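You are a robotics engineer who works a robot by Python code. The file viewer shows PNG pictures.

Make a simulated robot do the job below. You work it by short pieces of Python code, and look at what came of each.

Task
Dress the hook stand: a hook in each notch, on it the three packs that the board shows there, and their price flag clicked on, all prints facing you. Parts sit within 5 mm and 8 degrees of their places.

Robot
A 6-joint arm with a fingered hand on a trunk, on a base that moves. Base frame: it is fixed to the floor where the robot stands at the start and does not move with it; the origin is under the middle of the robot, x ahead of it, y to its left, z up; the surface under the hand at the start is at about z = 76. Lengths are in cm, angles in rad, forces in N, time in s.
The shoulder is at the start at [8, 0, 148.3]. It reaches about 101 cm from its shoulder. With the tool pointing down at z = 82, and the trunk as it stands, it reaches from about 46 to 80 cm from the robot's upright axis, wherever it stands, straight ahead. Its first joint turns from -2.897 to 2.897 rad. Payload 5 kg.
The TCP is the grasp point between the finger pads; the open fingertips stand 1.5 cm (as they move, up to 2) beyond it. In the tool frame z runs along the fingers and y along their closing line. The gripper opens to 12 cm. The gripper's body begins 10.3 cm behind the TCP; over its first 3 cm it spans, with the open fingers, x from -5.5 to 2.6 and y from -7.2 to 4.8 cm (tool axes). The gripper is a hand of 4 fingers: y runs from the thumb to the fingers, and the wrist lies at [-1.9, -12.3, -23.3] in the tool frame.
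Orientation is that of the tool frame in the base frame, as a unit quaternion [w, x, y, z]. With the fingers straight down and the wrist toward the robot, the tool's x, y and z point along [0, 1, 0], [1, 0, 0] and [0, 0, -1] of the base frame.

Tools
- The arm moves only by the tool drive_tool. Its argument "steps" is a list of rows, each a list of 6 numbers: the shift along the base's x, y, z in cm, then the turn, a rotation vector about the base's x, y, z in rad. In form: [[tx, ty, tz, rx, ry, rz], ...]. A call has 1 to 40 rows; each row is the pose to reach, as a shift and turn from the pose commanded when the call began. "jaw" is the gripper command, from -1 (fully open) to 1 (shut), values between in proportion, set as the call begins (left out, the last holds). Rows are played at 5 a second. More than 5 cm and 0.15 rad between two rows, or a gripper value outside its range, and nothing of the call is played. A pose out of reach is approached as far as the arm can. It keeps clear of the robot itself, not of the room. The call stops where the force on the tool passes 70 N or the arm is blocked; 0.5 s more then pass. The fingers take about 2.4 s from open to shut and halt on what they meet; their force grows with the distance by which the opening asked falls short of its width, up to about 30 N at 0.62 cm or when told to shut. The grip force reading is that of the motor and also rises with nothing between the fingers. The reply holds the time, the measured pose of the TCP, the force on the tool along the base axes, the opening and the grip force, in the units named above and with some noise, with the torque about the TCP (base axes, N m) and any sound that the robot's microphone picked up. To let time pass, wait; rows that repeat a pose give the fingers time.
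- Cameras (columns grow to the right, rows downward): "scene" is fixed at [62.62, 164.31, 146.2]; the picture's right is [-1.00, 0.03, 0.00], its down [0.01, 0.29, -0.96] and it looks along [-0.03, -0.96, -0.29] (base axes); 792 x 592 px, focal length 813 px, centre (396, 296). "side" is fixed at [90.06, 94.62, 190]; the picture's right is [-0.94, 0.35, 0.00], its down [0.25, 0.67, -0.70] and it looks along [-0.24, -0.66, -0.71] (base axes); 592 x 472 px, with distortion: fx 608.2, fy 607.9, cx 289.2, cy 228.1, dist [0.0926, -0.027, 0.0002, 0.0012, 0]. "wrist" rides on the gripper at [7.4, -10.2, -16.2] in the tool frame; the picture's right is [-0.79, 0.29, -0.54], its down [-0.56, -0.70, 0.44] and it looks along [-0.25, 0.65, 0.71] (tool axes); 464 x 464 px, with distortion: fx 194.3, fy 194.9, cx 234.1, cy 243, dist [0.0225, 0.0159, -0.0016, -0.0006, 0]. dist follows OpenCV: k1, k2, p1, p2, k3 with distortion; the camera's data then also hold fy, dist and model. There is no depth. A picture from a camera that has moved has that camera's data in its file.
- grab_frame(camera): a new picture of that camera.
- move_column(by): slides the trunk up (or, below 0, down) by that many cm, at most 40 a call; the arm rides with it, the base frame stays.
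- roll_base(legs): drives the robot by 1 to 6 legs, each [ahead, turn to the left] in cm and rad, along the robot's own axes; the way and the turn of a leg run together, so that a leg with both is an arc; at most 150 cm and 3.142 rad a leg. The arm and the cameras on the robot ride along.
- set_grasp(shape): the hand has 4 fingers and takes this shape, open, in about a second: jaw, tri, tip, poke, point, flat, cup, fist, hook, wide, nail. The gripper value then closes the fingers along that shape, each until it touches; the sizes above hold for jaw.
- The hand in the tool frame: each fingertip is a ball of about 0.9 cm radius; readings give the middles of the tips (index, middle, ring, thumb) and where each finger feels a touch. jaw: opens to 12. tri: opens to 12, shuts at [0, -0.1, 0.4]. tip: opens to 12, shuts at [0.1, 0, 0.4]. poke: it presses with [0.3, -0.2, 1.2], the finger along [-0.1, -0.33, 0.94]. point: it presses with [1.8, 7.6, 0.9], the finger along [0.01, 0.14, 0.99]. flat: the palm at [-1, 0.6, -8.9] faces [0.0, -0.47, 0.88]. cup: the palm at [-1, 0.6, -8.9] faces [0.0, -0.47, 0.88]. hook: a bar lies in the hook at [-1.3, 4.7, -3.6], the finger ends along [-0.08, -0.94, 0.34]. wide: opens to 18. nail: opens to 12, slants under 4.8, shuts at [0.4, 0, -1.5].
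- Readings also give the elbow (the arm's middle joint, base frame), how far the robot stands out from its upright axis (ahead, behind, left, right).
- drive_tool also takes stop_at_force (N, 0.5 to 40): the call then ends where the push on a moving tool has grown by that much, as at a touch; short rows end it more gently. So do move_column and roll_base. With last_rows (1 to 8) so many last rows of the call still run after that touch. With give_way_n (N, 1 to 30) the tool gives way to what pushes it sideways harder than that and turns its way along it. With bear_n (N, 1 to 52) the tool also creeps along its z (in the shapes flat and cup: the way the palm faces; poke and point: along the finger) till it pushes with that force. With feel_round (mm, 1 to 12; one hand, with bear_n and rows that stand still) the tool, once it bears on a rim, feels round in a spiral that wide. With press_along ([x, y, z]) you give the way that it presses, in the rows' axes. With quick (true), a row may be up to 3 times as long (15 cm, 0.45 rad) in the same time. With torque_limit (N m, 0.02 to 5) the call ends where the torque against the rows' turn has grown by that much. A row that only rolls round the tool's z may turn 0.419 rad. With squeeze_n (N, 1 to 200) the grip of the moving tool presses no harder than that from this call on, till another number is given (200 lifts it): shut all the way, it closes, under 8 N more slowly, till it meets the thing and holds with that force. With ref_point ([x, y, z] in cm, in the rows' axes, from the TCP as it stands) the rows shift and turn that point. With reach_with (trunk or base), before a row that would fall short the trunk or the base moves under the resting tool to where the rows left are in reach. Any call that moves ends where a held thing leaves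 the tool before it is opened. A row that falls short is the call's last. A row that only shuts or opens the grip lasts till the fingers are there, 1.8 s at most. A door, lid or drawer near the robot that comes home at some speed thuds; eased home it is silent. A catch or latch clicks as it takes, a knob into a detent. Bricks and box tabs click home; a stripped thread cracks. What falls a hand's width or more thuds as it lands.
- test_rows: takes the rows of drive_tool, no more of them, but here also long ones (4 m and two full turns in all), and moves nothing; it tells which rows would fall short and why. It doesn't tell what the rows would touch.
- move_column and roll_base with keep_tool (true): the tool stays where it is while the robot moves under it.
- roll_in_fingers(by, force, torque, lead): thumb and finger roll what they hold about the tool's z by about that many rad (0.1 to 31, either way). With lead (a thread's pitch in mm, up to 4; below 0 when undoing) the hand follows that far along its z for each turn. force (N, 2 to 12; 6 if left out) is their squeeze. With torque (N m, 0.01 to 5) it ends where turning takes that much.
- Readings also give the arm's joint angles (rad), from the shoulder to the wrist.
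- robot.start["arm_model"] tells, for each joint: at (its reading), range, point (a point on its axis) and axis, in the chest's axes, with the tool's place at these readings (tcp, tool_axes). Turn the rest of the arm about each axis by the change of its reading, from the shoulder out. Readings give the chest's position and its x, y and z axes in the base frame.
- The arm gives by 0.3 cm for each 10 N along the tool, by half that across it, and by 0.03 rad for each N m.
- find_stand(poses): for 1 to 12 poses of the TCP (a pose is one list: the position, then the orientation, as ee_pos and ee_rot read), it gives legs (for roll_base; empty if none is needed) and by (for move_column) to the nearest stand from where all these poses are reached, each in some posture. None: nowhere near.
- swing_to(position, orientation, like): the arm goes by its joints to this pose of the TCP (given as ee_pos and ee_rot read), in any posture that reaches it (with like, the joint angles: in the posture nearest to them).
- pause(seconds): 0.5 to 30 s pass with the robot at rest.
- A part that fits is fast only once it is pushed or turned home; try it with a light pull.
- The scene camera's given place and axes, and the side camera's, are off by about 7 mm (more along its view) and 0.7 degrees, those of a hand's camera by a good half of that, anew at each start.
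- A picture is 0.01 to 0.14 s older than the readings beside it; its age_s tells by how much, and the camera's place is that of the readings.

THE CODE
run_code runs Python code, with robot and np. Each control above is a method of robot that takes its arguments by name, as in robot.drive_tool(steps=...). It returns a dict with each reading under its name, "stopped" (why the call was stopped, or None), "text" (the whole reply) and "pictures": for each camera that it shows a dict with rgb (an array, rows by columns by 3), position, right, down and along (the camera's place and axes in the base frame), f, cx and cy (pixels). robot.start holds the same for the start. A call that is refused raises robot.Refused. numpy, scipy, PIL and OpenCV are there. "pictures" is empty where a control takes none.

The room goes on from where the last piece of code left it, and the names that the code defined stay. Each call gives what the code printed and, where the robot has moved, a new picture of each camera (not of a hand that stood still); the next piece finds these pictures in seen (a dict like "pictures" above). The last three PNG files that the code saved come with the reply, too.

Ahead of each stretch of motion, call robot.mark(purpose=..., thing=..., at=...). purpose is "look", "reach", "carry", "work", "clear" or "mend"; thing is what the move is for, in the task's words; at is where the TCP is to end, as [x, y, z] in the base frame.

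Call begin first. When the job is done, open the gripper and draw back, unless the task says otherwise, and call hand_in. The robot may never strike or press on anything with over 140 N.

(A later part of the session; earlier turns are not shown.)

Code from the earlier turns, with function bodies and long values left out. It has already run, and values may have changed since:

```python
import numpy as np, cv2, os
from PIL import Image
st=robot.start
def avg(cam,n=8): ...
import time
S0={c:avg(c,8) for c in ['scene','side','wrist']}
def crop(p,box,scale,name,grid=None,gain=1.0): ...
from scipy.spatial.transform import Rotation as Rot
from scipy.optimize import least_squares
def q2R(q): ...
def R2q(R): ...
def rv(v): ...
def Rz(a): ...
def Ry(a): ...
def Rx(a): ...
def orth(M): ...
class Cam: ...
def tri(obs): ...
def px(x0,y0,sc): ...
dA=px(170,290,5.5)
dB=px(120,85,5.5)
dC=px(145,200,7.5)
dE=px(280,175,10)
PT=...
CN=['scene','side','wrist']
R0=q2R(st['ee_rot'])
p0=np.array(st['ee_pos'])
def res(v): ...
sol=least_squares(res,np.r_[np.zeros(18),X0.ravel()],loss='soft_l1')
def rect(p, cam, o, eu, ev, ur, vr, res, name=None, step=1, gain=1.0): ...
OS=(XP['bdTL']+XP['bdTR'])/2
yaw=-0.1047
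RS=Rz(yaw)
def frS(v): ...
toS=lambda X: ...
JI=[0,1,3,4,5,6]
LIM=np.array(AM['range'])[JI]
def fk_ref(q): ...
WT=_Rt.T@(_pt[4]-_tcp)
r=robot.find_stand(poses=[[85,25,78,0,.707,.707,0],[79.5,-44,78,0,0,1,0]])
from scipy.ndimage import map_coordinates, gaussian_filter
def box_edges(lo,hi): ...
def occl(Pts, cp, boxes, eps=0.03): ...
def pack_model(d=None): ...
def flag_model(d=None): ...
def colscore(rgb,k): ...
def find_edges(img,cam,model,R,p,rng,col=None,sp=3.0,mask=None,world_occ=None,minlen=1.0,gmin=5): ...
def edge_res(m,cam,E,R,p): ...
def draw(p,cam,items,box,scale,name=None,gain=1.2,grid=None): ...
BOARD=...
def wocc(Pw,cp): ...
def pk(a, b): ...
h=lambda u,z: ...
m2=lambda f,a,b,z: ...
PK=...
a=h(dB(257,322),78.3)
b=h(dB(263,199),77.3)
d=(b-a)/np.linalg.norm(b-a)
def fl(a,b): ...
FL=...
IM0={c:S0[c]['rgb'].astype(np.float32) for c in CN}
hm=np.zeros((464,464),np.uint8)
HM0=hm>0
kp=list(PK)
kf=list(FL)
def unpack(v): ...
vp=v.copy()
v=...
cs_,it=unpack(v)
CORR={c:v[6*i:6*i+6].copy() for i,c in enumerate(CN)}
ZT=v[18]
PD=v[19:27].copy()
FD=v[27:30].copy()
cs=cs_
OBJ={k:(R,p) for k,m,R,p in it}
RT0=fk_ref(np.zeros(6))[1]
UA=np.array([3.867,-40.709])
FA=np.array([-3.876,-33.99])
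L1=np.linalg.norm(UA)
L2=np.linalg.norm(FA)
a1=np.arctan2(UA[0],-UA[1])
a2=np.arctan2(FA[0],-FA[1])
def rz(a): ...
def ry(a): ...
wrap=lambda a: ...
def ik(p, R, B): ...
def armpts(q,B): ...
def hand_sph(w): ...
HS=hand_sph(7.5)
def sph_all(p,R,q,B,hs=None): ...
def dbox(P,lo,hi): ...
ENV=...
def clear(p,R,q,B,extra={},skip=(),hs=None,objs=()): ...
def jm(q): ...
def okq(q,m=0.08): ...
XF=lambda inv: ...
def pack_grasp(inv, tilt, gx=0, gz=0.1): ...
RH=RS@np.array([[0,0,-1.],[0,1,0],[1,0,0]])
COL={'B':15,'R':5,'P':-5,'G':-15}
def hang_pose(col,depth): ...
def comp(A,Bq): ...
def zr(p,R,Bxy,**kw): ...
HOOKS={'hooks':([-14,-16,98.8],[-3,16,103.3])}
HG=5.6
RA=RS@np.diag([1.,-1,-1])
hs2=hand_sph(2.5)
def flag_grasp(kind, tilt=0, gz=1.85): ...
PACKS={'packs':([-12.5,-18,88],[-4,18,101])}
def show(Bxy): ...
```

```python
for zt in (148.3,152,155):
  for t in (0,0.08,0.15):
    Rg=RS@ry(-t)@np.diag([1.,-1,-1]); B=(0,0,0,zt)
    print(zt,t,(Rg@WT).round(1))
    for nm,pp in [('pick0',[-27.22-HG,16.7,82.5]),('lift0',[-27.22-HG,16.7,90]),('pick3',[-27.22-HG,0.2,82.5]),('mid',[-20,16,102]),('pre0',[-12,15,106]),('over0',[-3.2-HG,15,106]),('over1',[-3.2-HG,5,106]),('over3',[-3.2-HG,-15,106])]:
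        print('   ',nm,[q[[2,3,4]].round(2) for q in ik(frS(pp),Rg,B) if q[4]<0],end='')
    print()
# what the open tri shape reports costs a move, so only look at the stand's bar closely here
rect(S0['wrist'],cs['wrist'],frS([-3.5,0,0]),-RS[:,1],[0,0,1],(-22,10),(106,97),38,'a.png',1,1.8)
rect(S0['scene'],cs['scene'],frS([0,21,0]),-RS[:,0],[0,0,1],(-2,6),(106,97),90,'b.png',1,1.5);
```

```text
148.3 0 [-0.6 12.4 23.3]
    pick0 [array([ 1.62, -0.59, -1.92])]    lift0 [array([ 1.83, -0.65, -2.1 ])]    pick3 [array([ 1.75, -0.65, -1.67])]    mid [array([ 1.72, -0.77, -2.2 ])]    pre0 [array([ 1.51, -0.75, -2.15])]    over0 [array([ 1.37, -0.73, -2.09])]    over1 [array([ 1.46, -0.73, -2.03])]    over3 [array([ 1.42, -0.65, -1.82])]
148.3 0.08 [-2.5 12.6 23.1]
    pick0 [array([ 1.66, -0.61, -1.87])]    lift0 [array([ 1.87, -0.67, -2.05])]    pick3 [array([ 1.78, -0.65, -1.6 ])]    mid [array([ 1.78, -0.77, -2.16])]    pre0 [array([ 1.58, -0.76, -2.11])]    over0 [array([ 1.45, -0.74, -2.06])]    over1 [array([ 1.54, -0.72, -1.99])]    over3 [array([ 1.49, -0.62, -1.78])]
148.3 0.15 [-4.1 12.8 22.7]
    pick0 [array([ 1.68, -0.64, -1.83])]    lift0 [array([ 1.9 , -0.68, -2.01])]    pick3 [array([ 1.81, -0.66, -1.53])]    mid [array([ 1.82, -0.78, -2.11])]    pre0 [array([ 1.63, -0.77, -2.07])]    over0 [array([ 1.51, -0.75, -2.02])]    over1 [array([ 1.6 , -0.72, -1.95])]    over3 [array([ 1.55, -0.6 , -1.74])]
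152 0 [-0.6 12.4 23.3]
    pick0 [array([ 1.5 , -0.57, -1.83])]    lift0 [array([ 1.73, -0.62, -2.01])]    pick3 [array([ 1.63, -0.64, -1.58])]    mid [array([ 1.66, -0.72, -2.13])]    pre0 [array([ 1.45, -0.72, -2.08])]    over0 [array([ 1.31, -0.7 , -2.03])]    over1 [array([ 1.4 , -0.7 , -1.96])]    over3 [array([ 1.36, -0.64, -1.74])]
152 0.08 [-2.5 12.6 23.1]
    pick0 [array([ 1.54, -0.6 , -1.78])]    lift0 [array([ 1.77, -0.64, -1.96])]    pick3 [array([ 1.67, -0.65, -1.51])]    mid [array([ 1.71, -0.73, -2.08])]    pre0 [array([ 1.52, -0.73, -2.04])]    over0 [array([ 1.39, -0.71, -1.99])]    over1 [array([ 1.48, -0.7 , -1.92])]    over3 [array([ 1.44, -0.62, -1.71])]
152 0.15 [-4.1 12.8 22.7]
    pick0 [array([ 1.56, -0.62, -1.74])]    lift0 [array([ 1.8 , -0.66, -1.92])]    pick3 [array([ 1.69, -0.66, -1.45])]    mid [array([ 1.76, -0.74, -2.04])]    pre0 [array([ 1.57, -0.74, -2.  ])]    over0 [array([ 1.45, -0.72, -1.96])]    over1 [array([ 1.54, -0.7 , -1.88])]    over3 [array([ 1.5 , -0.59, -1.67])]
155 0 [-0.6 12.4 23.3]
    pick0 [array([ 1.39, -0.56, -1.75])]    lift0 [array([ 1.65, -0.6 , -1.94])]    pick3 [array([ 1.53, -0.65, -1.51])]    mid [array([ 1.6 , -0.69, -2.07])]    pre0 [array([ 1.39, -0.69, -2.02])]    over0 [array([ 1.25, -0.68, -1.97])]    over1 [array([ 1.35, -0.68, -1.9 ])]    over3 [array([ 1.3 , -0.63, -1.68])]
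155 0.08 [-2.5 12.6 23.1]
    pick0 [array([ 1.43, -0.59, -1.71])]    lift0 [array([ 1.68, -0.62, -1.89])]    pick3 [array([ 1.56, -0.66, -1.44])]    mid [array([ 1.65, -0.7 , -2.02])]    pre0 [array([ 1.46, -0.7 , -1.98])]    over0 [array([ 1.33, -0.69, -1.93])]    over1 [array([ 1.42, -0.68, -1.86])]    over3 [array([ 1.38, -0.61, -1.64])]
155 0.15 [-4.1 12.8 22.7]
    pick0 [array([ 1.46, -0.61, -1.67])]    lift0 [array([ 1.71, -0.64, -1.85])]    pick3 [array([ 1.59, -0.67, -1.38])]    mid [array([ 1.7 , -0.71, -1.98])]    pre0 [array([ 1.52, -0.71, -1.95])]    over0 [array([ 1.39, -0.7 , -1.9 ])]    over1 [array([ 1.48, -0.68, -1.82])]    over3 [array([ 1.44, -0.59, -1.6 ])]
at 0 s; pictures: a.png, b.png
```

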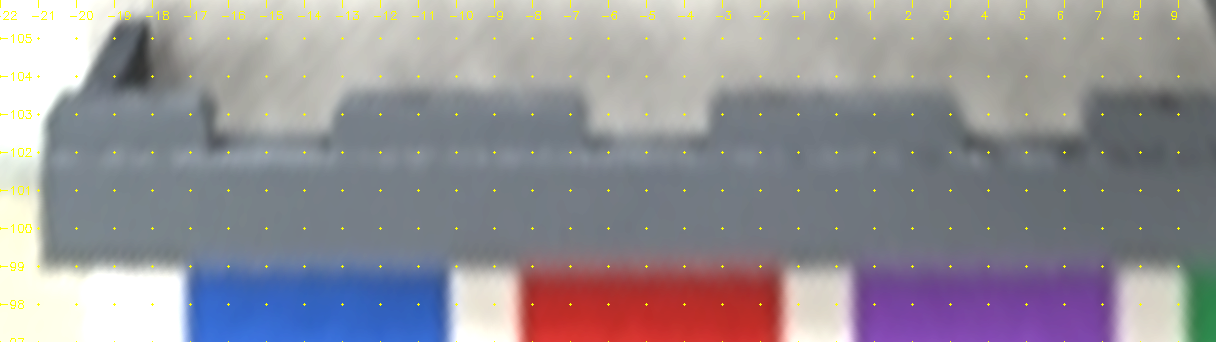

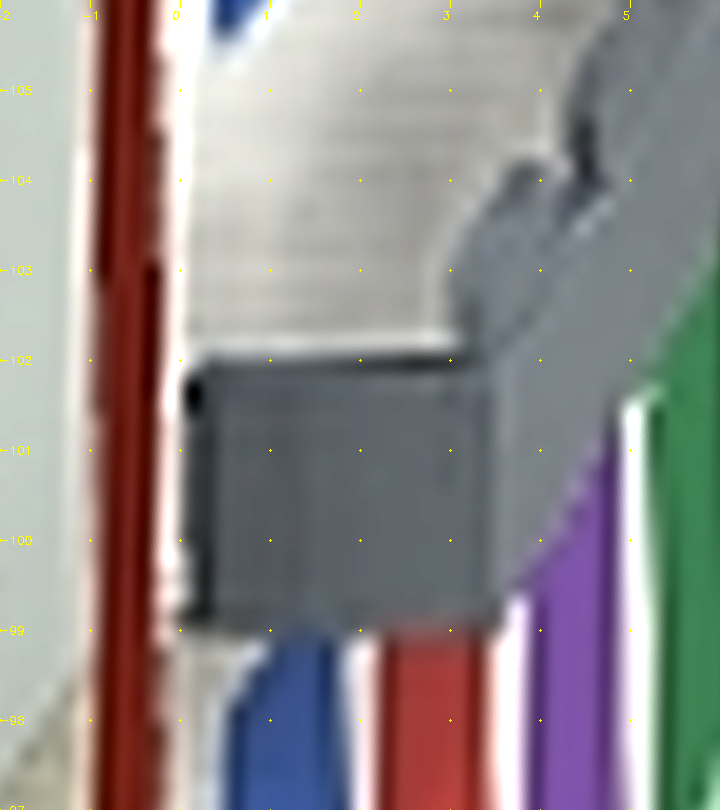

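```python
from scipy.spatial.transform import Slerp
import pickle
CUR={}
def upd(r):
    if 'ee_pos' in r:
        CUR.update(p=np.array(r['ee_pos'],float),R=q2R(r['ee_rot']),q=np.array(r['joint angles'])[JI],w=r['grip_width'],tips=np.array(r['fingertips']),r=r)
        b=r['robot x, y, heading']; c=r['chest position']; ax=np.array(r['chest axes'])
        CUR['B']=(c[0],c[1],np.arctan2(ax[0][1],ax[0][0]),c[2])
    return r
upd(st)
def rep(r):
    keys=['time','ee_pos','force','torque','grip_width','gripper_force','fingertips','joint angles','chest position']
    print('stopped:',r['stopped'],'|',' | '.join('%s %s'%(k,r[k]) for k in keys if k in r))
    known=set(keys)|{'stopped','text','ee_rot','shape','elbow','trunk travel left (down, up)','robot x, y, heading','stands out','chest axes','pictures'}
    for k in r:
        if k not in known: print('  >>',k,r[k])
    for l in r['text'].split('\n'):
        if l.split(':')[0] not in r: print('  ##',l)
def logR(R): return Rot.from_matrix(R).as_rotvec()
def lerp(A,Bq,t): return A[0]@rv(t*logR(A[0].T@Bq[0])),A[1]*(1-t)+Bq[1]*t
def dist(A,Bq,v=4.4,w=0.135): return max(np.linalg.norm(A[1]-Bq[1])/v,np.linalg.norm(logR(A[0].T@Bq[0]))/w)
def dense(W,blend=None):
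    # W: poses (R,p); corners rounded; blend[i] = share (0..0.5) or cm (>0.5) cut from the legs at corner i
    n=len(W); out=[W[0]]; cut=[]
    for i in range(1,n-1):
        b=0.5 if blend is None else blend[i-1]
        f=lambda A,Bq:(b if b<=0.5 else min(0.5,b/max(np.linalg.norm(A[1]-Bq[1]),1e-6)))
        cut.append((lerp(W[i],W[i-1],f(W[i],W[i-1])),W[i],lerp(W[i],W[i+1],f(W[i],W[i+1]))))
    def line(A,Bq):
        m=max(2,int(dist(A,Bq)*6)); return [lerp(A,Bq,t) for t in np.arange(1,m+1)/m]
    for a,b,c in cut:
        out+=line(out[-1],a); m=max(6,int((dist(a,b)+dist(b,c))*6))
        out+=[lerp(lerp(a,b,t),lerp(b,c,t),t) for t in np.arange(1,m+1)/m]
    return out+line(out[-1],W[-1])
def timed(D,speed=1.0,a0=0.3,a1=0.22):
    s=np.r_[0,np.cumsum([dist(D[i],D[i+1])+1e-7 for i in range(len(D)-1)])]
    u=np.linspace(0,s[-1],400); vv=np.minimum(speed,np.minimum(np.sqrt(2*a0*u+0.004),np.sqrt(2*a1*(s[-1]-u)+0.002)))
    T=np.r_[0,np.cumsum(np.diff(u)/((vv[1:]+vv[:-1])/2))]; n=max(1,int(np.ceil(T[-1]))); us=np.interp(np.arange(1,n+1)/n*T[-1],T,u); out=[]
    for x in us:
        i=min(np.searchsorted(s,x,'right')-1,len(D)-2); out.append(lerp(D[i],D[i+1],min(1,(x-s[i])/(s[i+1]-s[i]))))
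    return out
def torows(Pn,ref=None):
    R,p=(CUR['R'],CUR['p']) if ref is None else ref
    return [[float(x) for x in np.r_[pp-p,logR(RR@R.T)]] for RR,pp in Pn]
def track(D,B=None,q=None,stride=2,**kw):
    B=CUR['B'] if B is None else B; q=(CUR['q'] if q is None else q).copy(); mj=(9,0,0); mc=(99,'',0); ms=9; jump=0
    ids=list(range(0,len(D),stride))+[len(D)-1]
    for i in ids:
        R,p=D[i]; so=ik(p,R,B)
        if not so: return dict(ok=False,why='reach',at=i/len(D),score=-9)
        so=[q+wrap(s_-q) for s_ in so]; qn=min(so,key=lambda s_:abs(s_-q).sum()); jump=max(jump,abs(qn-q).max()); q=qn
        m=jm(q); m[2]=min(m[2],q[2]-0.3)
        if m.min()<mj[0]: mj=(round(m.min(),3),int(m.argmin()),round(i/len(D),2))
        ms=min(ms,abs(q[4])); c,k=clear(p,R,q,B,**kw)
        if c<mc[0]: mc=(round(c,2),k,round(i/len(D),2))
    return dict(ok=mj[0]>0.03 and mc[0]>0 and ms>0.2,joint=mj,clear=mc,sing=round(ms,2),jump=round(jump,2),q=q.round(2),score=min(mj[0]/0.15,mc[0]/1.0,(ms-0.15)/0.3))
here=lambda:(CUR['R'].copy(),CUR['p'].copy())
J=lambda w:float(np.clip(1-2*w/12,-1,1))
def plan(W,blend=None,speed=1.0,test=True,**kw):
    D=dense([here()]+list(W),blend); Pn=timed(D,speed); rows=torows(Pn); t=track(D,**kw); print(len(rows),'rows',t)
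    if test:
        tr=robot.test_rows(steps=rows[:40]); print('   ',tr['would fall short'])
    return rows
def go(rows,**kw):
    assert len(rows)<=40
    r=upd(robot.drive_tool(steps=rows,**kw)); rep(r); return r
def mark(pu,th,at): robot.mark(purpose=pu,thing=th,at=[round(float(x),1) for x in at])
HKY=[16.7,11.2,5.7,0.2]
pre=(RA,frS([-27.22-HG,HKY[3],87.5]))
rows=plan([(lerp(here(),pre,0.7)[0],frS([-30,0.2,97])),pre],hs=hand_sph(6))
mark('reach','hook',frS([-27.22-HG,HKY[3],82.5]))
r=upd(robot.set_grasp(shape='tri')); rep(r)
```

```text
16 rows {'ok': np.False_, 'joint': (np.float64(0.02), 4, 0.0), 'clear': (np.float64(4.44), 'rackR', 0.99), 'sing': np.float64(1.68), 'jump': np.float64(0.07), 'q': array([ 0.04, -0.11,  1.89, -0.66, -1.78,  1.49]), 'score': np.float64(0.13333333333333333)}
Traceback (most recent call last):
  File "code15", line 70, in <module>
    rows=plan([(lerp(here(),pre,0.7)[0],frS([-30,0.2,97])),pre],hs=hand_sph(6))
  File "code15", line 62, in plan
    tr=robot.test_rows(steps=rows[:40]); print('   ',tr['would fall short'])
                                                     ~~^^^^^^^^^^^^^^^^^^^^
KeyError: 'would fall short'
at 0 s; pictures: scene, wrist, side
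```

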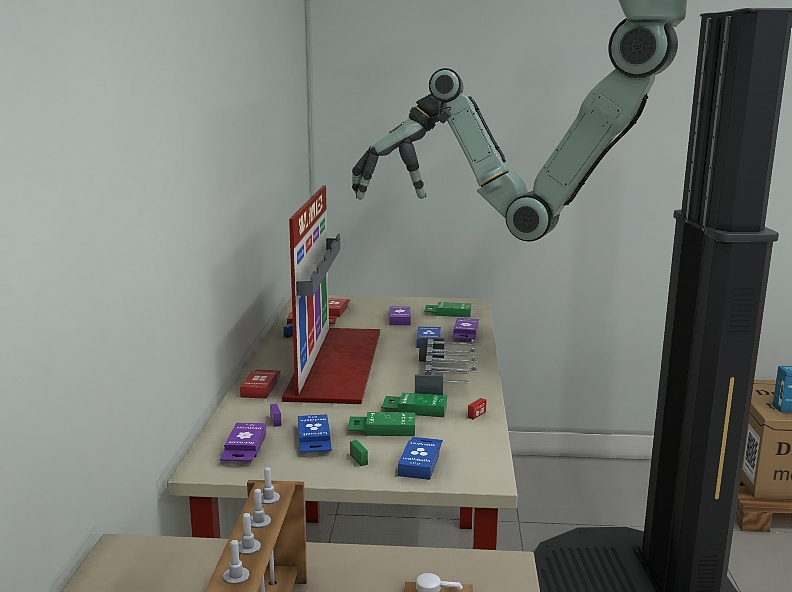

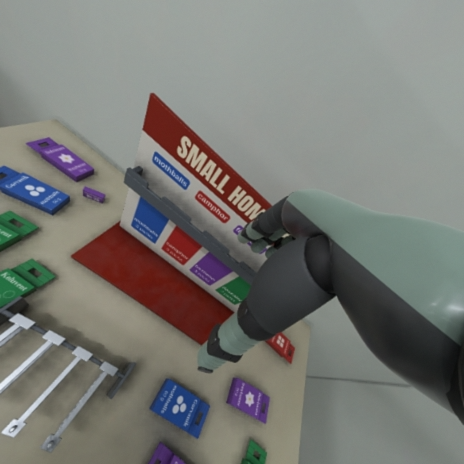

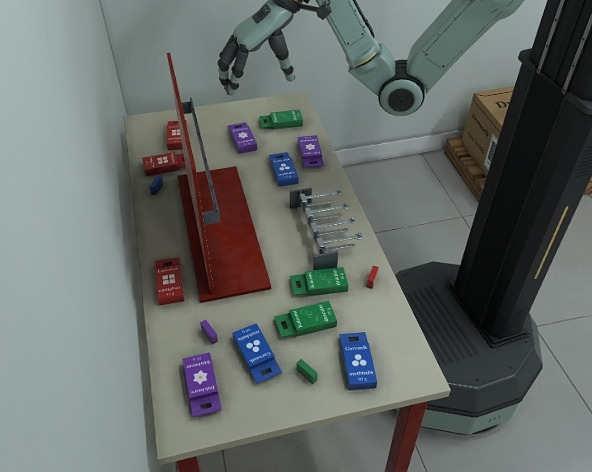

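```python
np.set_printoptions(legacy='1.25')
def plan(W,blend=None,speed=1.0,test=True,**kw):
    D=dense([here()]+list(W),blend); Pn=timed(D,speed); rows=torows(Pn); t=track(D,**kw); print(len(rows),'rows',t); CUR['plan']=t; CUR['short']=False
    if test:
        tr=robot.test_rows(steps=rows[:40])
        if 'would fall short' in tr: print('   SHORT',tr['would fall short']); CUR['short']=True
    return rows
print(robot.test_rows(steps=plan([(lerp(here(),pre,0.7)[0],frS([-30,0.2,97])),pre],hs=hand_sph(6)))['text'])
mark('reach','hook',frS([-27.22-HG,HKY[3],82.5]))
r=upd(robot.set_grasp(shape='tri')); rep(r)
```

```text
16 rows {'ok': False, 'joint': (0.02, 4, 0.0), 'clear': (4.44, 'rackR', 0.99), 'sing': 1.68, 'jump': 0.07, 'q': array([ 0.04, -0.11,  1.89, -0.66, -1.78,  1.49]), 'score': 0.13333333333333333}
every row is in reach
fingertips at the last pose, as now bent (base frame): [[42.2, -20.5, 87.2], [40.0, -20.4, 87.1], [37.8, -20.1, 87.6], [42.9, -6.8, 87.4]]
stopped: None | time 0.9 | ee_pos [56.91, -17.47, 116.51] | force [0.3, 0.5, -0.2] | torque [0.0, -0.01, 0.0] | grip_width 11.85 | gripper_force 0.1 | fingertips [[1.12, 6.79, 0.43], [-1.13, 6.85, 0.49], [-3.29, -0.88, -6.27], [0.0, -7.02, 0.19]] | joint angles [0.487, 0.429, 0.0, 2.164, 0.312, -1.988, -0.271] | chest position [0.08, 0.21, 148.26]
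at 1 s; pictures: scene, wrist, side
```

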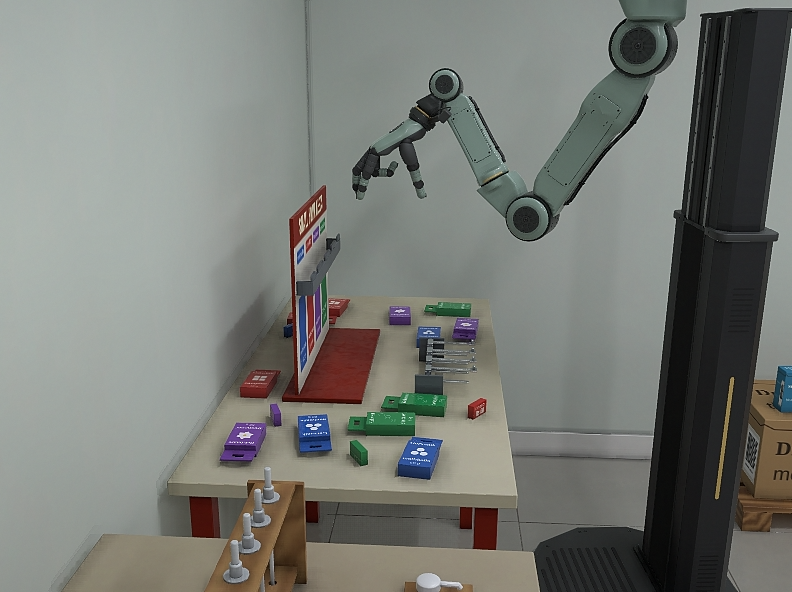

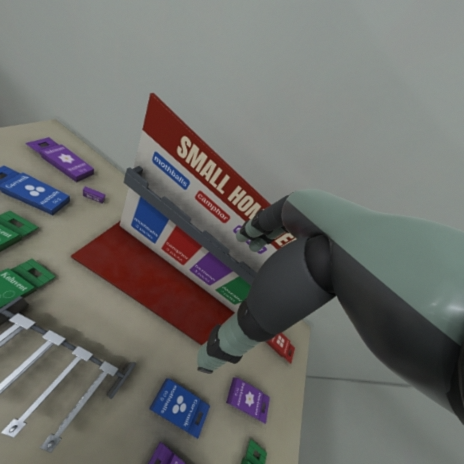

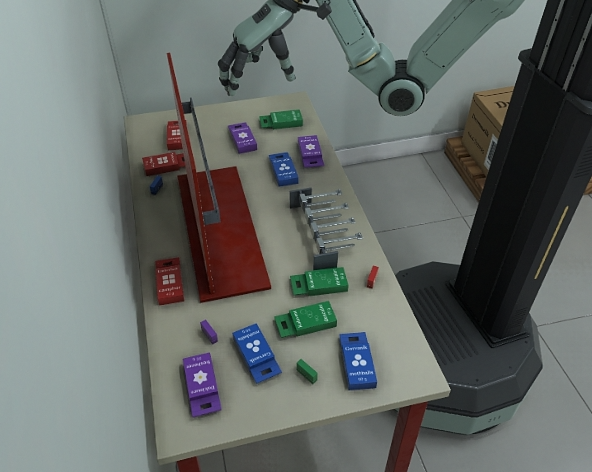

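```python
def hand_sph(w,shape='tri'):
    h=w/2+0.9; S=[]
    for x,dz,bow in ((1.1,0.4,0),(-1.1,0.4,1)):
        kn=np.array([x,(3.6+0.25*h) +bow*(1.4+0.1*h),-4.3]); tip=np.array([x,h,dz]); mc=np.array([x+0.1,3.9,-9.6])
        S+=[(*tip,0.9),(*(tip*.5+kn*.5+[0,.3,0]),1.0),(*kn,1.1),(*(kn*.5+mc*.5),1.1),(*mc,1.3)]
    S+=[(-3.3,-0.9,-6.3,0.9),(-3.4,1,-4.6,1.0),(-3.5,3.3,-4.6,1.1),(-3.5,3.6,-7,1.1),(-3.5,3.9,-9.6,1.3)]
    tip=np.array([0,-h,0.3]); mc=np.array([0.3,-(2.6+0.35*h),-6]); S+=[(*tip,0.9),(*(tip*.6+mc*.4),1.1),(*mc,1.3),(0.6,-3.8,-9,2.0)]
    for y,z in ((1.5,-11.3),(-1,-13),(-3.5,-14.5)):
        for x in (0.8,-1.6,-4): S.append((x,y,z,2.0))
    S+=[(-1.9,-6.6,-16,3.7),(-1.9,-9,-19,3.5),(7.4,-10.6,-17,2.2),(4,-9,-17,1.2)]
    return np.array(S)
HS=hand_sph(7.5)
VIEWS=[]
def snap(cams=('wrist',),n=4,tag=''):
    o={c:avg(c,n) for c in cams}; o['pose']=here(); o['tips']=CUR['tips'].copy(); o['tag']=tag; VIEWS.append(o); return o
cam=lambda o,c:Cam(o[c],CORR[c])
V0=dict(S0); V0['pose']=(R0,p0); V0['tips']=np.array(st['fingertips']); VIEWS.append(V0)
pre=(RA,frS([-27.22-HG,HKY[3],86.5]))
rows=plan([(lerp(here(),pre,0.7)[0],frS([-30,0.2,97])),pre],hs=hand_sph(6))
r=go(rows,jaw=J(2.6)); print(CUR['p']-pre[1],logR(CUR['R']@pre[0].T))
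V1=snap(CN,6,'pre hook4')
print(V1['wrist']['position'],CUR['p']+CUR['R']@[7.4,-10.2,-16.2])
crop(V1['wrist'],(40,130,330,420),4,'a.png',20,1.2);
```

```text
16 rows {'ok': False, 'joint': (0.02, 4, 0.0), 'clear': (3.48, 'rackR', 0.99), 'sing': 1.67, 'jump': 0.07, 'q': array([ 0.04, -0.11,  1.87, -0.66, -1.76,  1.51]), 'score': 0.13333333333333333}
stopped: None | time 4.5 | ee_pos [42.09, -13.56, 86.53] | force [0.1, 0.2, -0.6] | torque [-0.02, 0.0, -0.03] | grip_width 2.43 | gripper_force 0.0 | fingertips [[1.24, 2.08, 0.45], [-1.19, 2.11, 0.49], [-3.31, -0.85, -6.47], [-0.01, -2.32, 0.27]] | joint angles [0.031, -0.108, 0.0, 1.864, -0.661, -1.761, 1.513] | chest position [0.09, 0.21, 148.26]
  >> joints allow a turn about the tool's z of [0.349, -0.524]
[-0.044  0.06   0.03 ] [-0.004  0.     0.003]
[ 50.66  -4.24 102.7 ] [ 50.494  -4.102 102.691]
at 4 s; pictures: scene, wrist, side, a.png
```

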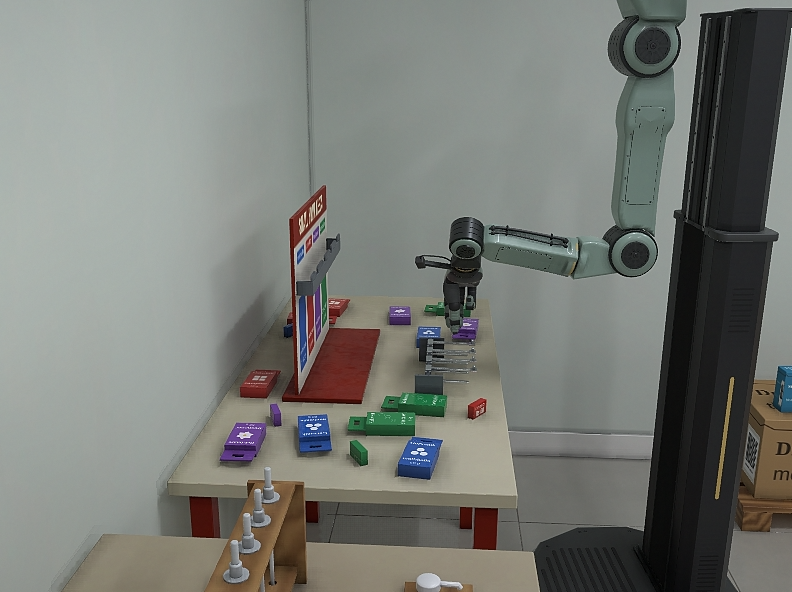

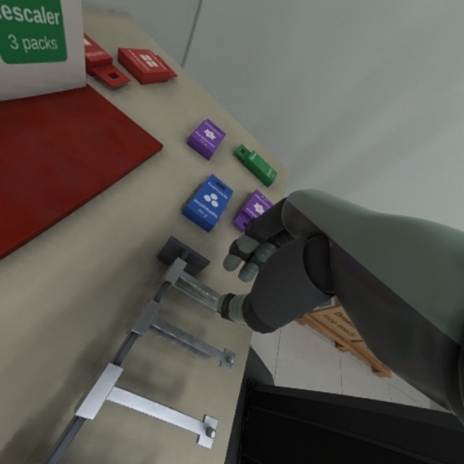

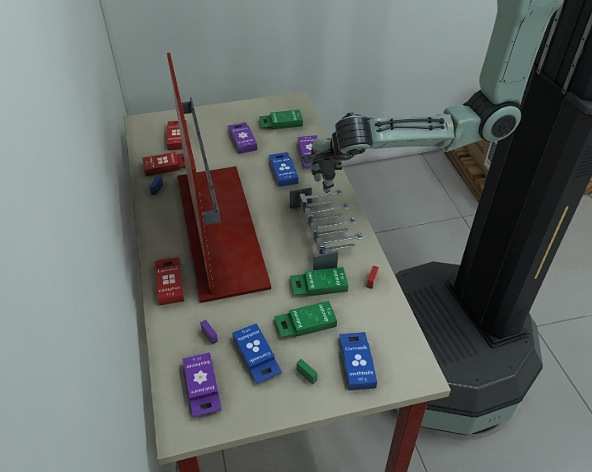

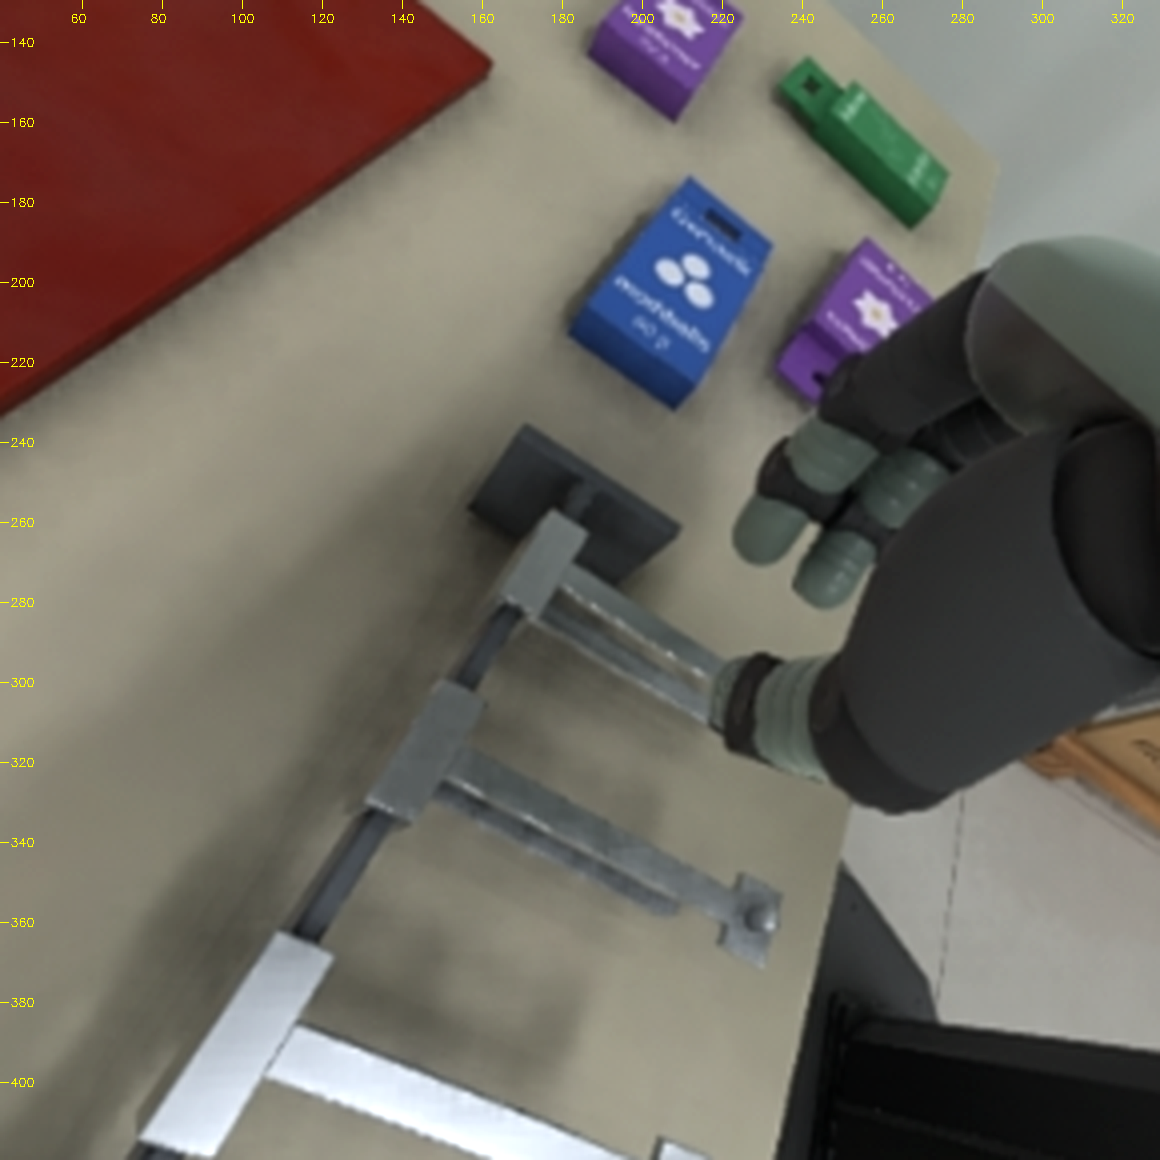

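```python
HD=np.array([1.3,3.0,0.8,0.4,0.0,9.75,1.3,1.8,3.0,8.7,0.3]) # saddle depth,width, arm width,thick,drop, stud x, plate len,width, prong drop, prong tip, prong r
def hook_model(d=None,full=False):
    sd,sw,aw,at,ad,sx,pl,pw,pz,pt,pr=HD if d is None else d
    top=([-sd/2,-sw/2,-0.25],[sd/2,sw/2,0]); fr=([-sd/2,-sw/2,-pz-0.4],[-sd/2+.25,sw/2,0]); lip=([sd/2-.25,-sw/2,-1.5],[sd/2,sw/2,0])
    arm=([-sx+pl/2,-aw/2,-ad-at],[-sd/2,aw/2,-ad]); plt=([-sx-pl/2,-pw/2,-ad-at],[-sx+pl/2,pw/2,-ad]); prg=([-pt,-pr,-pz-pr],[-sd/2,pr,-pz+pr]); stud=([-sx-.25,-.25,-ad],[-sx+.25,.25,0.9-ad])
    E=[e for e in box_edges(*top) if e[0][2]==0 and e[1][2]==0]+[e for e in box_edges(*arm) if abs(e[0][0]-e[1][0])>1]+[e for e in box_edges(*plt) if abs(e[0][2]-e[1][2])<1e-9]
    if full: E+=box_edges(*fr)+box_edges(*lip)+box_edges(*prg)+box_edges(*stud)
    return np.array(E),[top,fr,lip,arm,plt,prg,stud]
SD=np.array([21.88,115.1,0.8,-13.45,3.45,22.8,77.1,-3.5,0.6,21.0,99.0,101.95,3.3,103.0,0.3])
def stand_model(d=None,teeth=False):
    bw,bt,bd,pf,pb,pw,pz,bx,bth,bl,z0,z1,nw,z2,tt=SD if d is None else d
    B=[([0,-bw,pz],[bd,bw,bt]),([pf,-pw,ZT],[pb,pw,pz]),([bx,-bl,z0],[bx+bth,bl,z1])]
    E=[]; [E.extend(box_edges(*b)) for b in B]
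    ys=[-bl,-15-nw/2,-15+nw/2,-5-nw/2,-5+nw/2,5-nw/2,5+nw/2,15-nw/2,15+nw/2,bl]; xm=bx+bth/2
    T=[([xm-tt/2,ys[2*i],z1],[xm+tt/2,ys[2*i+1],z2]) for i in range(5)]
    if teeth: [E.extend(box_edges(*b)) for b in T]
    return np.array(E),B+T
def handmask(o,c,extra=0.35,held=None):
    H,W=o[c]['rgb'].shape[:2]; m=np.zeros((H,W),np.uint8); cm=cam(o,c); R,p=o['pose']; tp=o['tips']; w=(tp[0][1]-tp[3][1])-1.8
    hs=hand_sph(w).copy(); 
    if c=='wrist':
        cv2.fillPoly(m,[np.array([(243,222),(285,188),(310,185),(464,222),(464,440),(390,375),(332,305),(270,340),(245,330),(246,290),(258,262)])],1); hs=hs[:18]
    A=np.c_[p+hs[:,:3]@R.T,hs[:,3]]
    if c!='wrist' and 'B' in o: A=sph_all(p,R,o['q'],o['B'],hs)[0]
    for s in A:
        z=((s[:3]-cm.p)@cm.R)[2]
        if z>3:
            u=cm.proj(s[:3]); cv2.circle(m,(int(round(u[0])),int(round(u[1]))),int((s[3]+extra)*cm.f/z*1.05+1),1,-1)
    return m>0
def snap(cams=('wrist',),n=4,tag=''):
    o={c:avg(c,n) for c in cams}; o['pose']=here(); o['tips']=CUR['tips'].copy(); o['tag']=tag; o['q']=CUR['q'].copy(); o['B']=CUR['B']; VIEWS.append(o); return o
V1['q']=CUR['q'].copy(); V1['B']=CUR['B']
def bundle(views,objs,v0,sig,rngs=(2,1.5,1.2),verbose=True):
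    # views: list of (view,camname,[object keys]); objs(v)->dict key:(model,R,p,col); v[:18] camera corrections
    v=v0.copy(); free=sig>0
    ims=[o[c]['rgb'].astype(np.float32) for o,c,_ in views]; ms=[(HM0 if (o is V0 and c=='wrist') else handmask(o,c)) for o,c,_ in views]
    base=[Cam(o[c]) for o,c,_ in views]
    import copy
    def cams(v):
        out=[]
        for b,(o,c,_) in zip(base,views):
            k=copy.copy(b); cr=v[6*CN.index(c):6*CN.index(c)+6]; k.p=b.p+b.R@cr[:3]; k.R=b.R@rv(cr[3:]); out.append(k)
        return out
    for rng in rngs:
        ob=objs(v); cm=cams(v); M=[]
        for i,(o,c,ks) in enumerate(views):
            for k in ks:
                m,R,p,col=ob[k]; e=find_edges(ims[i],cm[i],m,R,p,rng,col,2.5,ms[i],wocc if col else None,minlen=0.9)
                if e is not None and len(e['idx'])>2: M.append((i,k,e))
        def f(x,split=False):
            u=v.copy(); u[free]=x; ob=objs(u); cm=cams(u)
            r=[edge_res(e,cm[i],ob[k][0][0],ob[k][1],ob[k][2])/0.3 for i,k,e in M]
            if split: return r
            r=np.concatenate(r); r=np.sign(r)*np.sqrt(np.log1p(r*r/2.25)*2.25)*0.5
            return np.r_[r,(x-v0[free])/sig[free]]
        s=least_squares(f,v[free],x_scale=sig[free],max_nfev=8); v[free]=s.x
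    if verbose:
        for i,(o,c,_) in enumerate(views):
            print(o.get('tag',''),c,[(k,len(r),round(float(np.median(abs(r))*0.3),2)) for (j,k,e),r in zip(M,f(s.x,True)) if j==i])
    sd=np.zeros(len(v)); sd[free]=np.sqrt(np.diag(np.linalg.inv(s.jac.T@s.jac)))
    return v,sd
yawof=lambda R:np.arctan2(R[1,0],R[0,0])
def objs0(v):
    o={}; zt=v[18]; pm=pack_model(v[19:27]); fm=flag_model(v[27:30]); hm=hook_model(v[30:41]); sm=stand_model(v[41:56]); 
    o['S']=(sm,rz(v[58]),np.array([v[56],v[57],0]),None)
    for i in range(4):
        h=v[59+5*i:64+5*i]; o['H%d'%i]=(hm,rz(h[3])@ry(h[4]),h[:3],None)
    for i,k in enumerate(kp+kf):
        b=v[79+3*i:82+3*i]; o[k]=(pm,rz(b[2]),np.array([b[0],b[1],zt+v[21]/2]),k[0]) if len(k)==2 else (fm,rz(b[2]),np.array([b[0],b[1],zt]),k)
    return o
v0=np.r_[np.concatenate([CORR[c] for c in CN]),ZT,PD,FD,HD,SD,OS[:2],yaw,np.concatenate([[*frS([-27.22,y,82.4]),yaw,-0.025] for y in HKY]),np.concatenate([[*OBJ[k][1][:2],yawof(OBJ[k][0])] for k in kp+kf])]
sig=np.r_[[.4,.4,.6,.005,.005,.005]*2,[.25,.25,.3,.0045,.0045,.0045],.3,[.2]*8,[.2]*3,[.15]*8,0,0,0,[.2]*12,0,0,0,.4,.4,.01,[.4,.4,.4,.02,.02]*4,[.4,.4,.03]*16]
HK=['H0','H1','H2','H3']
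views=[(V0,'scene',kp+kf+['S']),(V0,'side',kp+kf+['S']),(V0,'wrist',kp+kf+['S']+HK),(V1,'wrist',['P2','P3','B3','G3','R3','S']+HK)]
t=time.time(); vB,sdB=bundle(views,objs0,v0,sig,(2.5,1.5,1.2)); print(time.time()-t)
print('cam',vB[:18],'\nsd',sdB[:18],'\nZT',vB[18],'PD',vB[19:27],'FD',vB[27:30],'\nHD',vB[30:41],'\nSD',vB[41:59])
for i in range(4): print(toS(vB[59+5*i:62+5*i]),vB[62+5*i:64+5*i],sdB[59+5*i:64+5*i])
ob=objs0(vB); c1=Cam(V1['wrist'],vB[12:18])
draw(V1['wrist'],c1,[(hook_model(vB[30:41],True),*ob[k][1:3]) for k in HK]+[ob[k][:3] for k in ['B3','P3']],(50,170,270,464),4.2,'a.png');
```

```text
scene [('P1', 81, 0.17), ('B1', 70, 0.14), ('G1', 97, 0.12), ('G2', 76, 0.17), ('B2', 78, 0.15), ('R1', 55, 0.18), ('P2', 54, 0.16), ('B3', 15, 0.16), ('P3', 30, 0.28), ('G3', 49, 0.1), ('R2', 13, 0.13), ('R3', 35, 0.2), ('P', 18, 0.08), ('G', 39, 0.08), ('R', 35, 0.14), ('B', 15, 0.13), ('S', 327, 0.13)]
 side [('P1', 103, 0.11), ('B1', 82, 0.11), ('G1', 91, 0.09), ('G2', 84, 0.11), ('B2', 76, 0.13), ('R1', 67, 0.1), ('P2', 44, 0.13), ('B3', 49, 0.12), ('P3', 36, 0.1), ('G3', 57, 0.13), ('R2', 62, 0.1), ('R3', 24, 0.17), ('P', 30, 0.09), ('G', 35, 0.09), ('R', 15, 0.08), ('B', 26, 0.11), ('S', 431, 0.11)]
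 wrist [('P1', 97, 0.07), ('B1', 100, 0.11), ('G1', 49, 0.14), ('G2', 64, 0.1), ('P2', 53, 0.1), ('B3', 129, 0.07), ('P3', 27, 0.18), ('G3', 28, 0.09), ('R3', 28, 0.08), ('P', 22, 0.08), ('S', 191, 0.06), ('H0', 31, 0.03), ('H1', 48, 0.07), ('H2', 188, 0.06), ('H3', 135, 0.33)]
pre hook4 wrist [('P2', 56, 0.08), ('P3', 19, 0.14), ('B3', 91, 0.11), ('G3', 68, 0.06), ('R3', 90, 0.12), ('S', 102, 0.07), ('H1', 176, 0.08), ('H2', 82, 0.09), ('H3', 43, 0.15)]
31.6294527053833
cam [ 0.056 -0.122 -0.223  0.002  0.004 -0.003 -0.469  0.638  0.526 -0.001 -0.007 -0.002 -0.145  0.07  -0.235 -0.001 -0.    -0.006] 
sd [0.232 0.081 0.171 0.    0.001 0.001 0.157 0.128 0.148 0.001 0.001 0.001 0.047 0.039 0.033 0.001 0.001 0.001] 
ZT 75.92489928931143 PD [9.439 5.738 2.36  3.523 0.241 1.97  2.183 1.064] FD [1.37  4.77  2.768] 
HD [ 1.222  2.995  0.766  0.436 -0.083  9.691  1.311  1.749  3.     8.7    0.3  ] 
SD [ 21.975 114.944   0.763 -13.501   3.419  22.934  76.982  -3.518   0.405  21.026  98.812 102.031   3.3   103.      0.3    74.724 -17.241  -0.104]
[-27.316  16.716  82.454] [-0.104 -0.025] [0.035 0.092 0.362 0.014 0.02 ]
[-27.323  11.284  81.994] [-0.107 -0.016] [0.024 0.02  0.132 0.002 0.011]
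[-27.298   5.783  82.217] [-0.105 -0.027] [0.026 0.019 0.103 0.003 0.011]
[-27.295   0.356  82.304] [-0.102 -0.027] [0.026 0.034 0.093 0.005 0.015]
at 4 s; pictures: a.png
```

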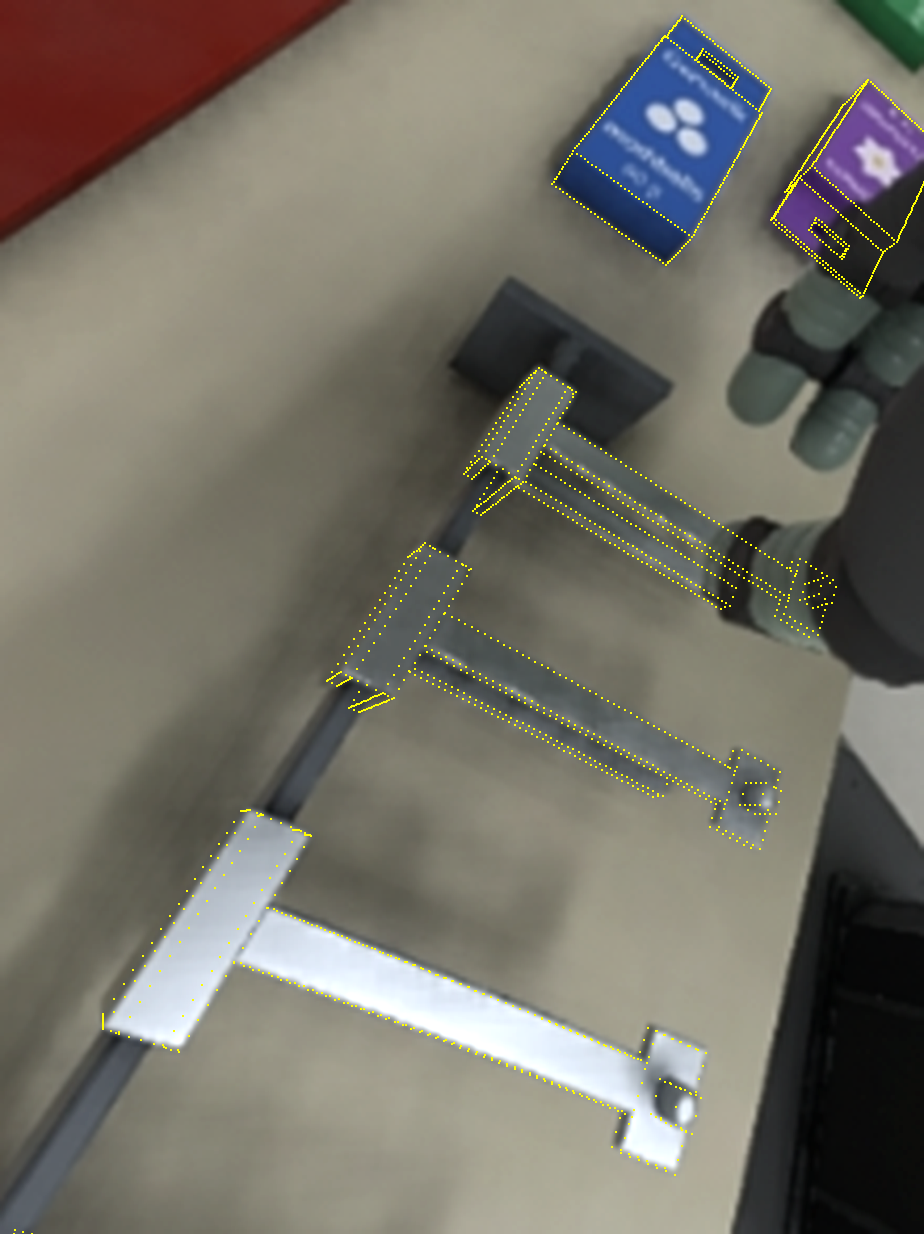

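```python
def take(v):
    global CORR,ZT,PD,FD,OS,RS,yaw,cs,SD
    CORR={c:v[6*i:6*i+6].copy() for i,c in enumerate(CN)}; ZT=v[18]; PD=v[19:27].copy(); FD=v[27:30].copy(); SD=v[41:56].copy()
    OS=np.array([v[56],v[57],0]); yaw=v[58]; RS=rz(yaw); cs={c:Cam(S0[c],CORR[c]) for c in CN}
take(vB); ob=objs0(vB)
for k in kp+kf: OBJ[k]=ob[k][1:3]
RA=RS@np.diag([1.,-1,-1]); RH=RS@np.array([[0,0,-1.],[0,1,0],[1,0,0]])
for n in ['sad1','sad2','sad3','sad4','stud1','stud2','stud3','stud4']:
    X,e=tri([(cs[c],u) for c,u in zip(CN,PT[n]) if u is not None]); print(n,toS(X),e)
rect(V1['scene'],cam(V1,'scene'),frS([0,16.75,0]),-RS[:,0],[0,0,1],(25,39),(84,78),80,'a.png',1,1.2)
rect(V1['wrist'],cam(V1,'wrist'),[*OS[:2],82.25],-RS[:,1],RS[:,0],(-14,4),(-24,-39),55,'b.png',1,1.3);
```

```text
sad1 [-27.275  16.762  82.389] [array([-0.1, -0.1]), array([0.2, 0.1]), array([ 0.2, -0. ])]
sad2 [-27.253  11.269  82.348] [array([-0. , -0.1]), array([0.2, 0.1]), array([ 0.4, -0.2])]
sad3 [-27.281   5.799  82.391] [array([-0.1,  0. ]), array([0.2, 0. ]), array([ 0.2, -0.1])]
sad4 [-27.268   0.28   82.384] [array([0., 0.]), array([ 0.2, -0. ]), array([ 0.3, -0.3])]
stud1 [-37.073  16.685  82.761] [array([ 0., -0.]), array([-0.,  0.])]
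stud2 [-37.025  11.264  82.836] [array([ 0.2, -0.1]), array([-0.1,  0.1])]
stud3 [-36.995   5.797  82.854] [array([-0.1, -0.1]), array([0.1, 0.1]), array([0. , 0.2])]
stud4 [-36.999   0.346  82.844] [array([-0.1, -0.1]), array([0.2, 0.1]), array([ 0.5, -0.3])]
at 4 s; pictures: a.png, b.png
```

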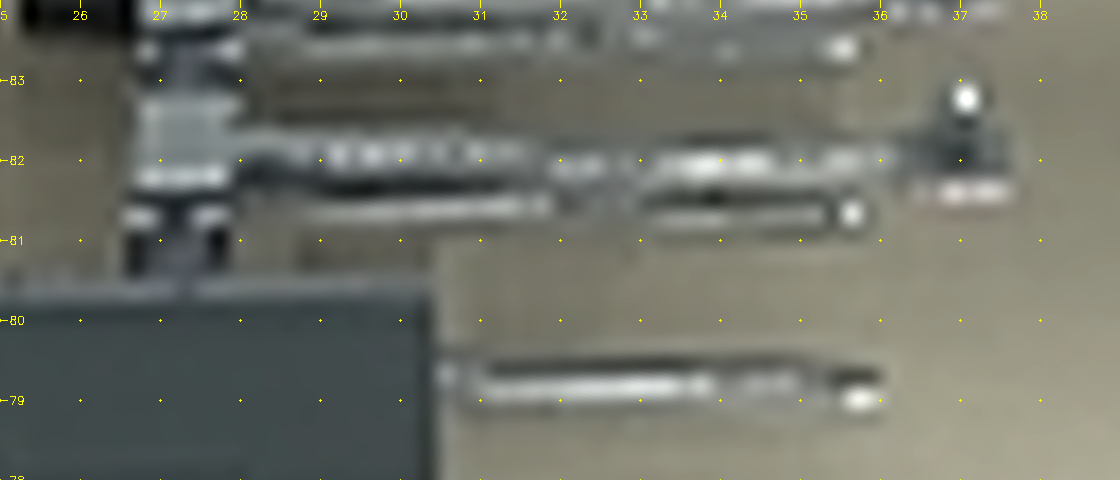

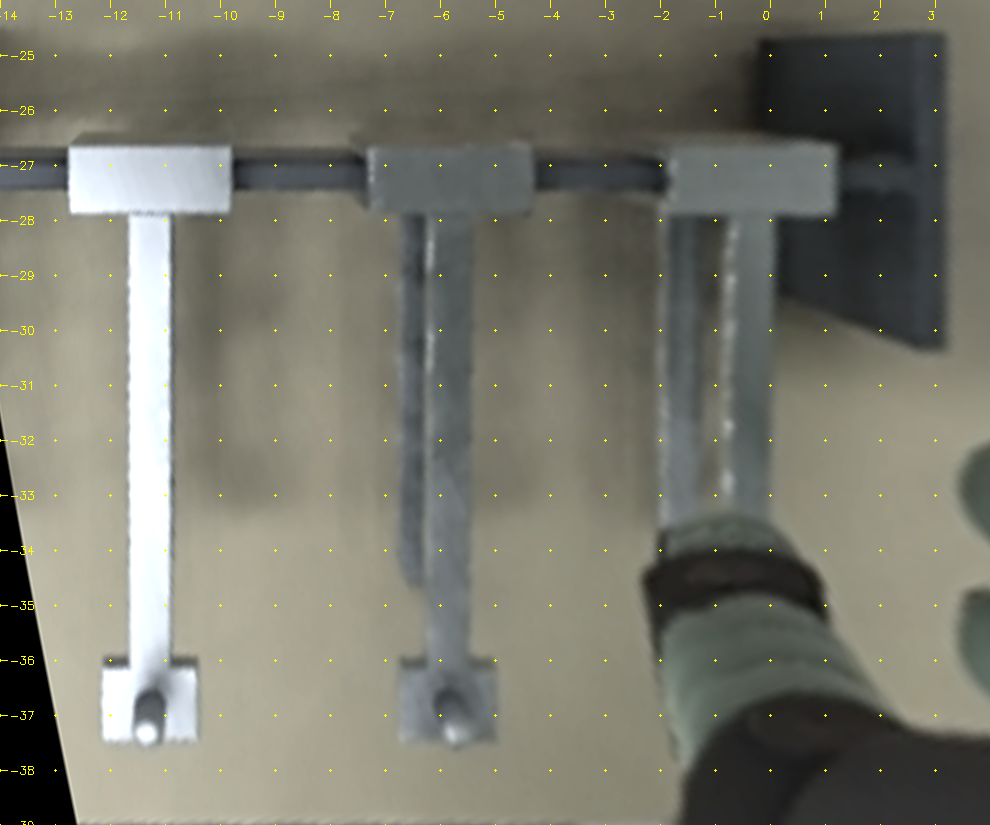

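```python
g=(RA,frS([-27.29-HG,0.33-0.11,82.28]))
rows=plan([g],speed=0.5,test=False,hs=hand_sph(2.5))
r=go(rows); print(toS(CUR['p']),logR(CUR['R']@RA.T))
r=go([[0]*6]*2,jaw=1); print(toS(CUR['p']))
V2=snap(CN,4,'hook4 gripped')
crop(V2['wrist'],(120,200,290,370),6,'a.png',20,1.4);
```

```text
4 rows {'ok': True, 'joint': (0.252, 4, 0.0), 'clear': (0.66, 'rackR', 0.83), 'sing': 1.66, 'jump': 0.05, 'q': array([ 0.04, -0.12,  1.75, -0.65, -1.66,  1.58]), 'score': 0.66}
stopped: None | time 5.8 | ee_pos [42.07, -13.58, 82.33] | force [-0.2, 0.0, 0.3] | torque [-0.02, -0.02, 0.01] | grip_width 2.43 | gripper_force 0.0 | fingertips [[1.24, 2.08, 0.45], [-1.19, 2.11, 0.49], [-3.31, -0.85, -6.47], [-0.01, -2.32, 0.27]] | joint angles [0.038, -0.11, 0.0, 1.744, -0.644, -1.665, 1.588] | chest position [0.07, 0.22, 148.26]
  >> joints allow a turn about the tool's z of [0.698, -0.524]
[-32.857   0.249  82.33 ] [ 0.004  0.004 -0.004]
stopped: None | time 7.7 | ee_pos [42.07, -13.62, 82.38] | force [-0.2, 0.8, 0.6] | torque [0.03, 0.02, -0.02] | grip_width 0.05 | gripper_force 30.1 | fingertips [[1.24, 0.76, 0.34], [-0.74, 0.85, 0.47], [-3.3, -0.8, -7.29], [0.03, -1.17, 0.29]] | joint angles [0.038, -0.11, 0.0, 1.745, -0.644, -1.667, 1.587] | chest position [0.08, 0.22, 148.26]
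  >> mean force [-0.37, -0.19, 0.28]
  >> touch [[1.22, 0.2, 0.39], [-0.89, 0.21, 0.37], None, [0.04, -0.57, 0.31]]
  >> joints allow a turn about the tool's z of [0.698, -0.524]
[-32.853   0.209  82.38 ]
at 8 s; pictures: scene, wrist, side, a.png
```

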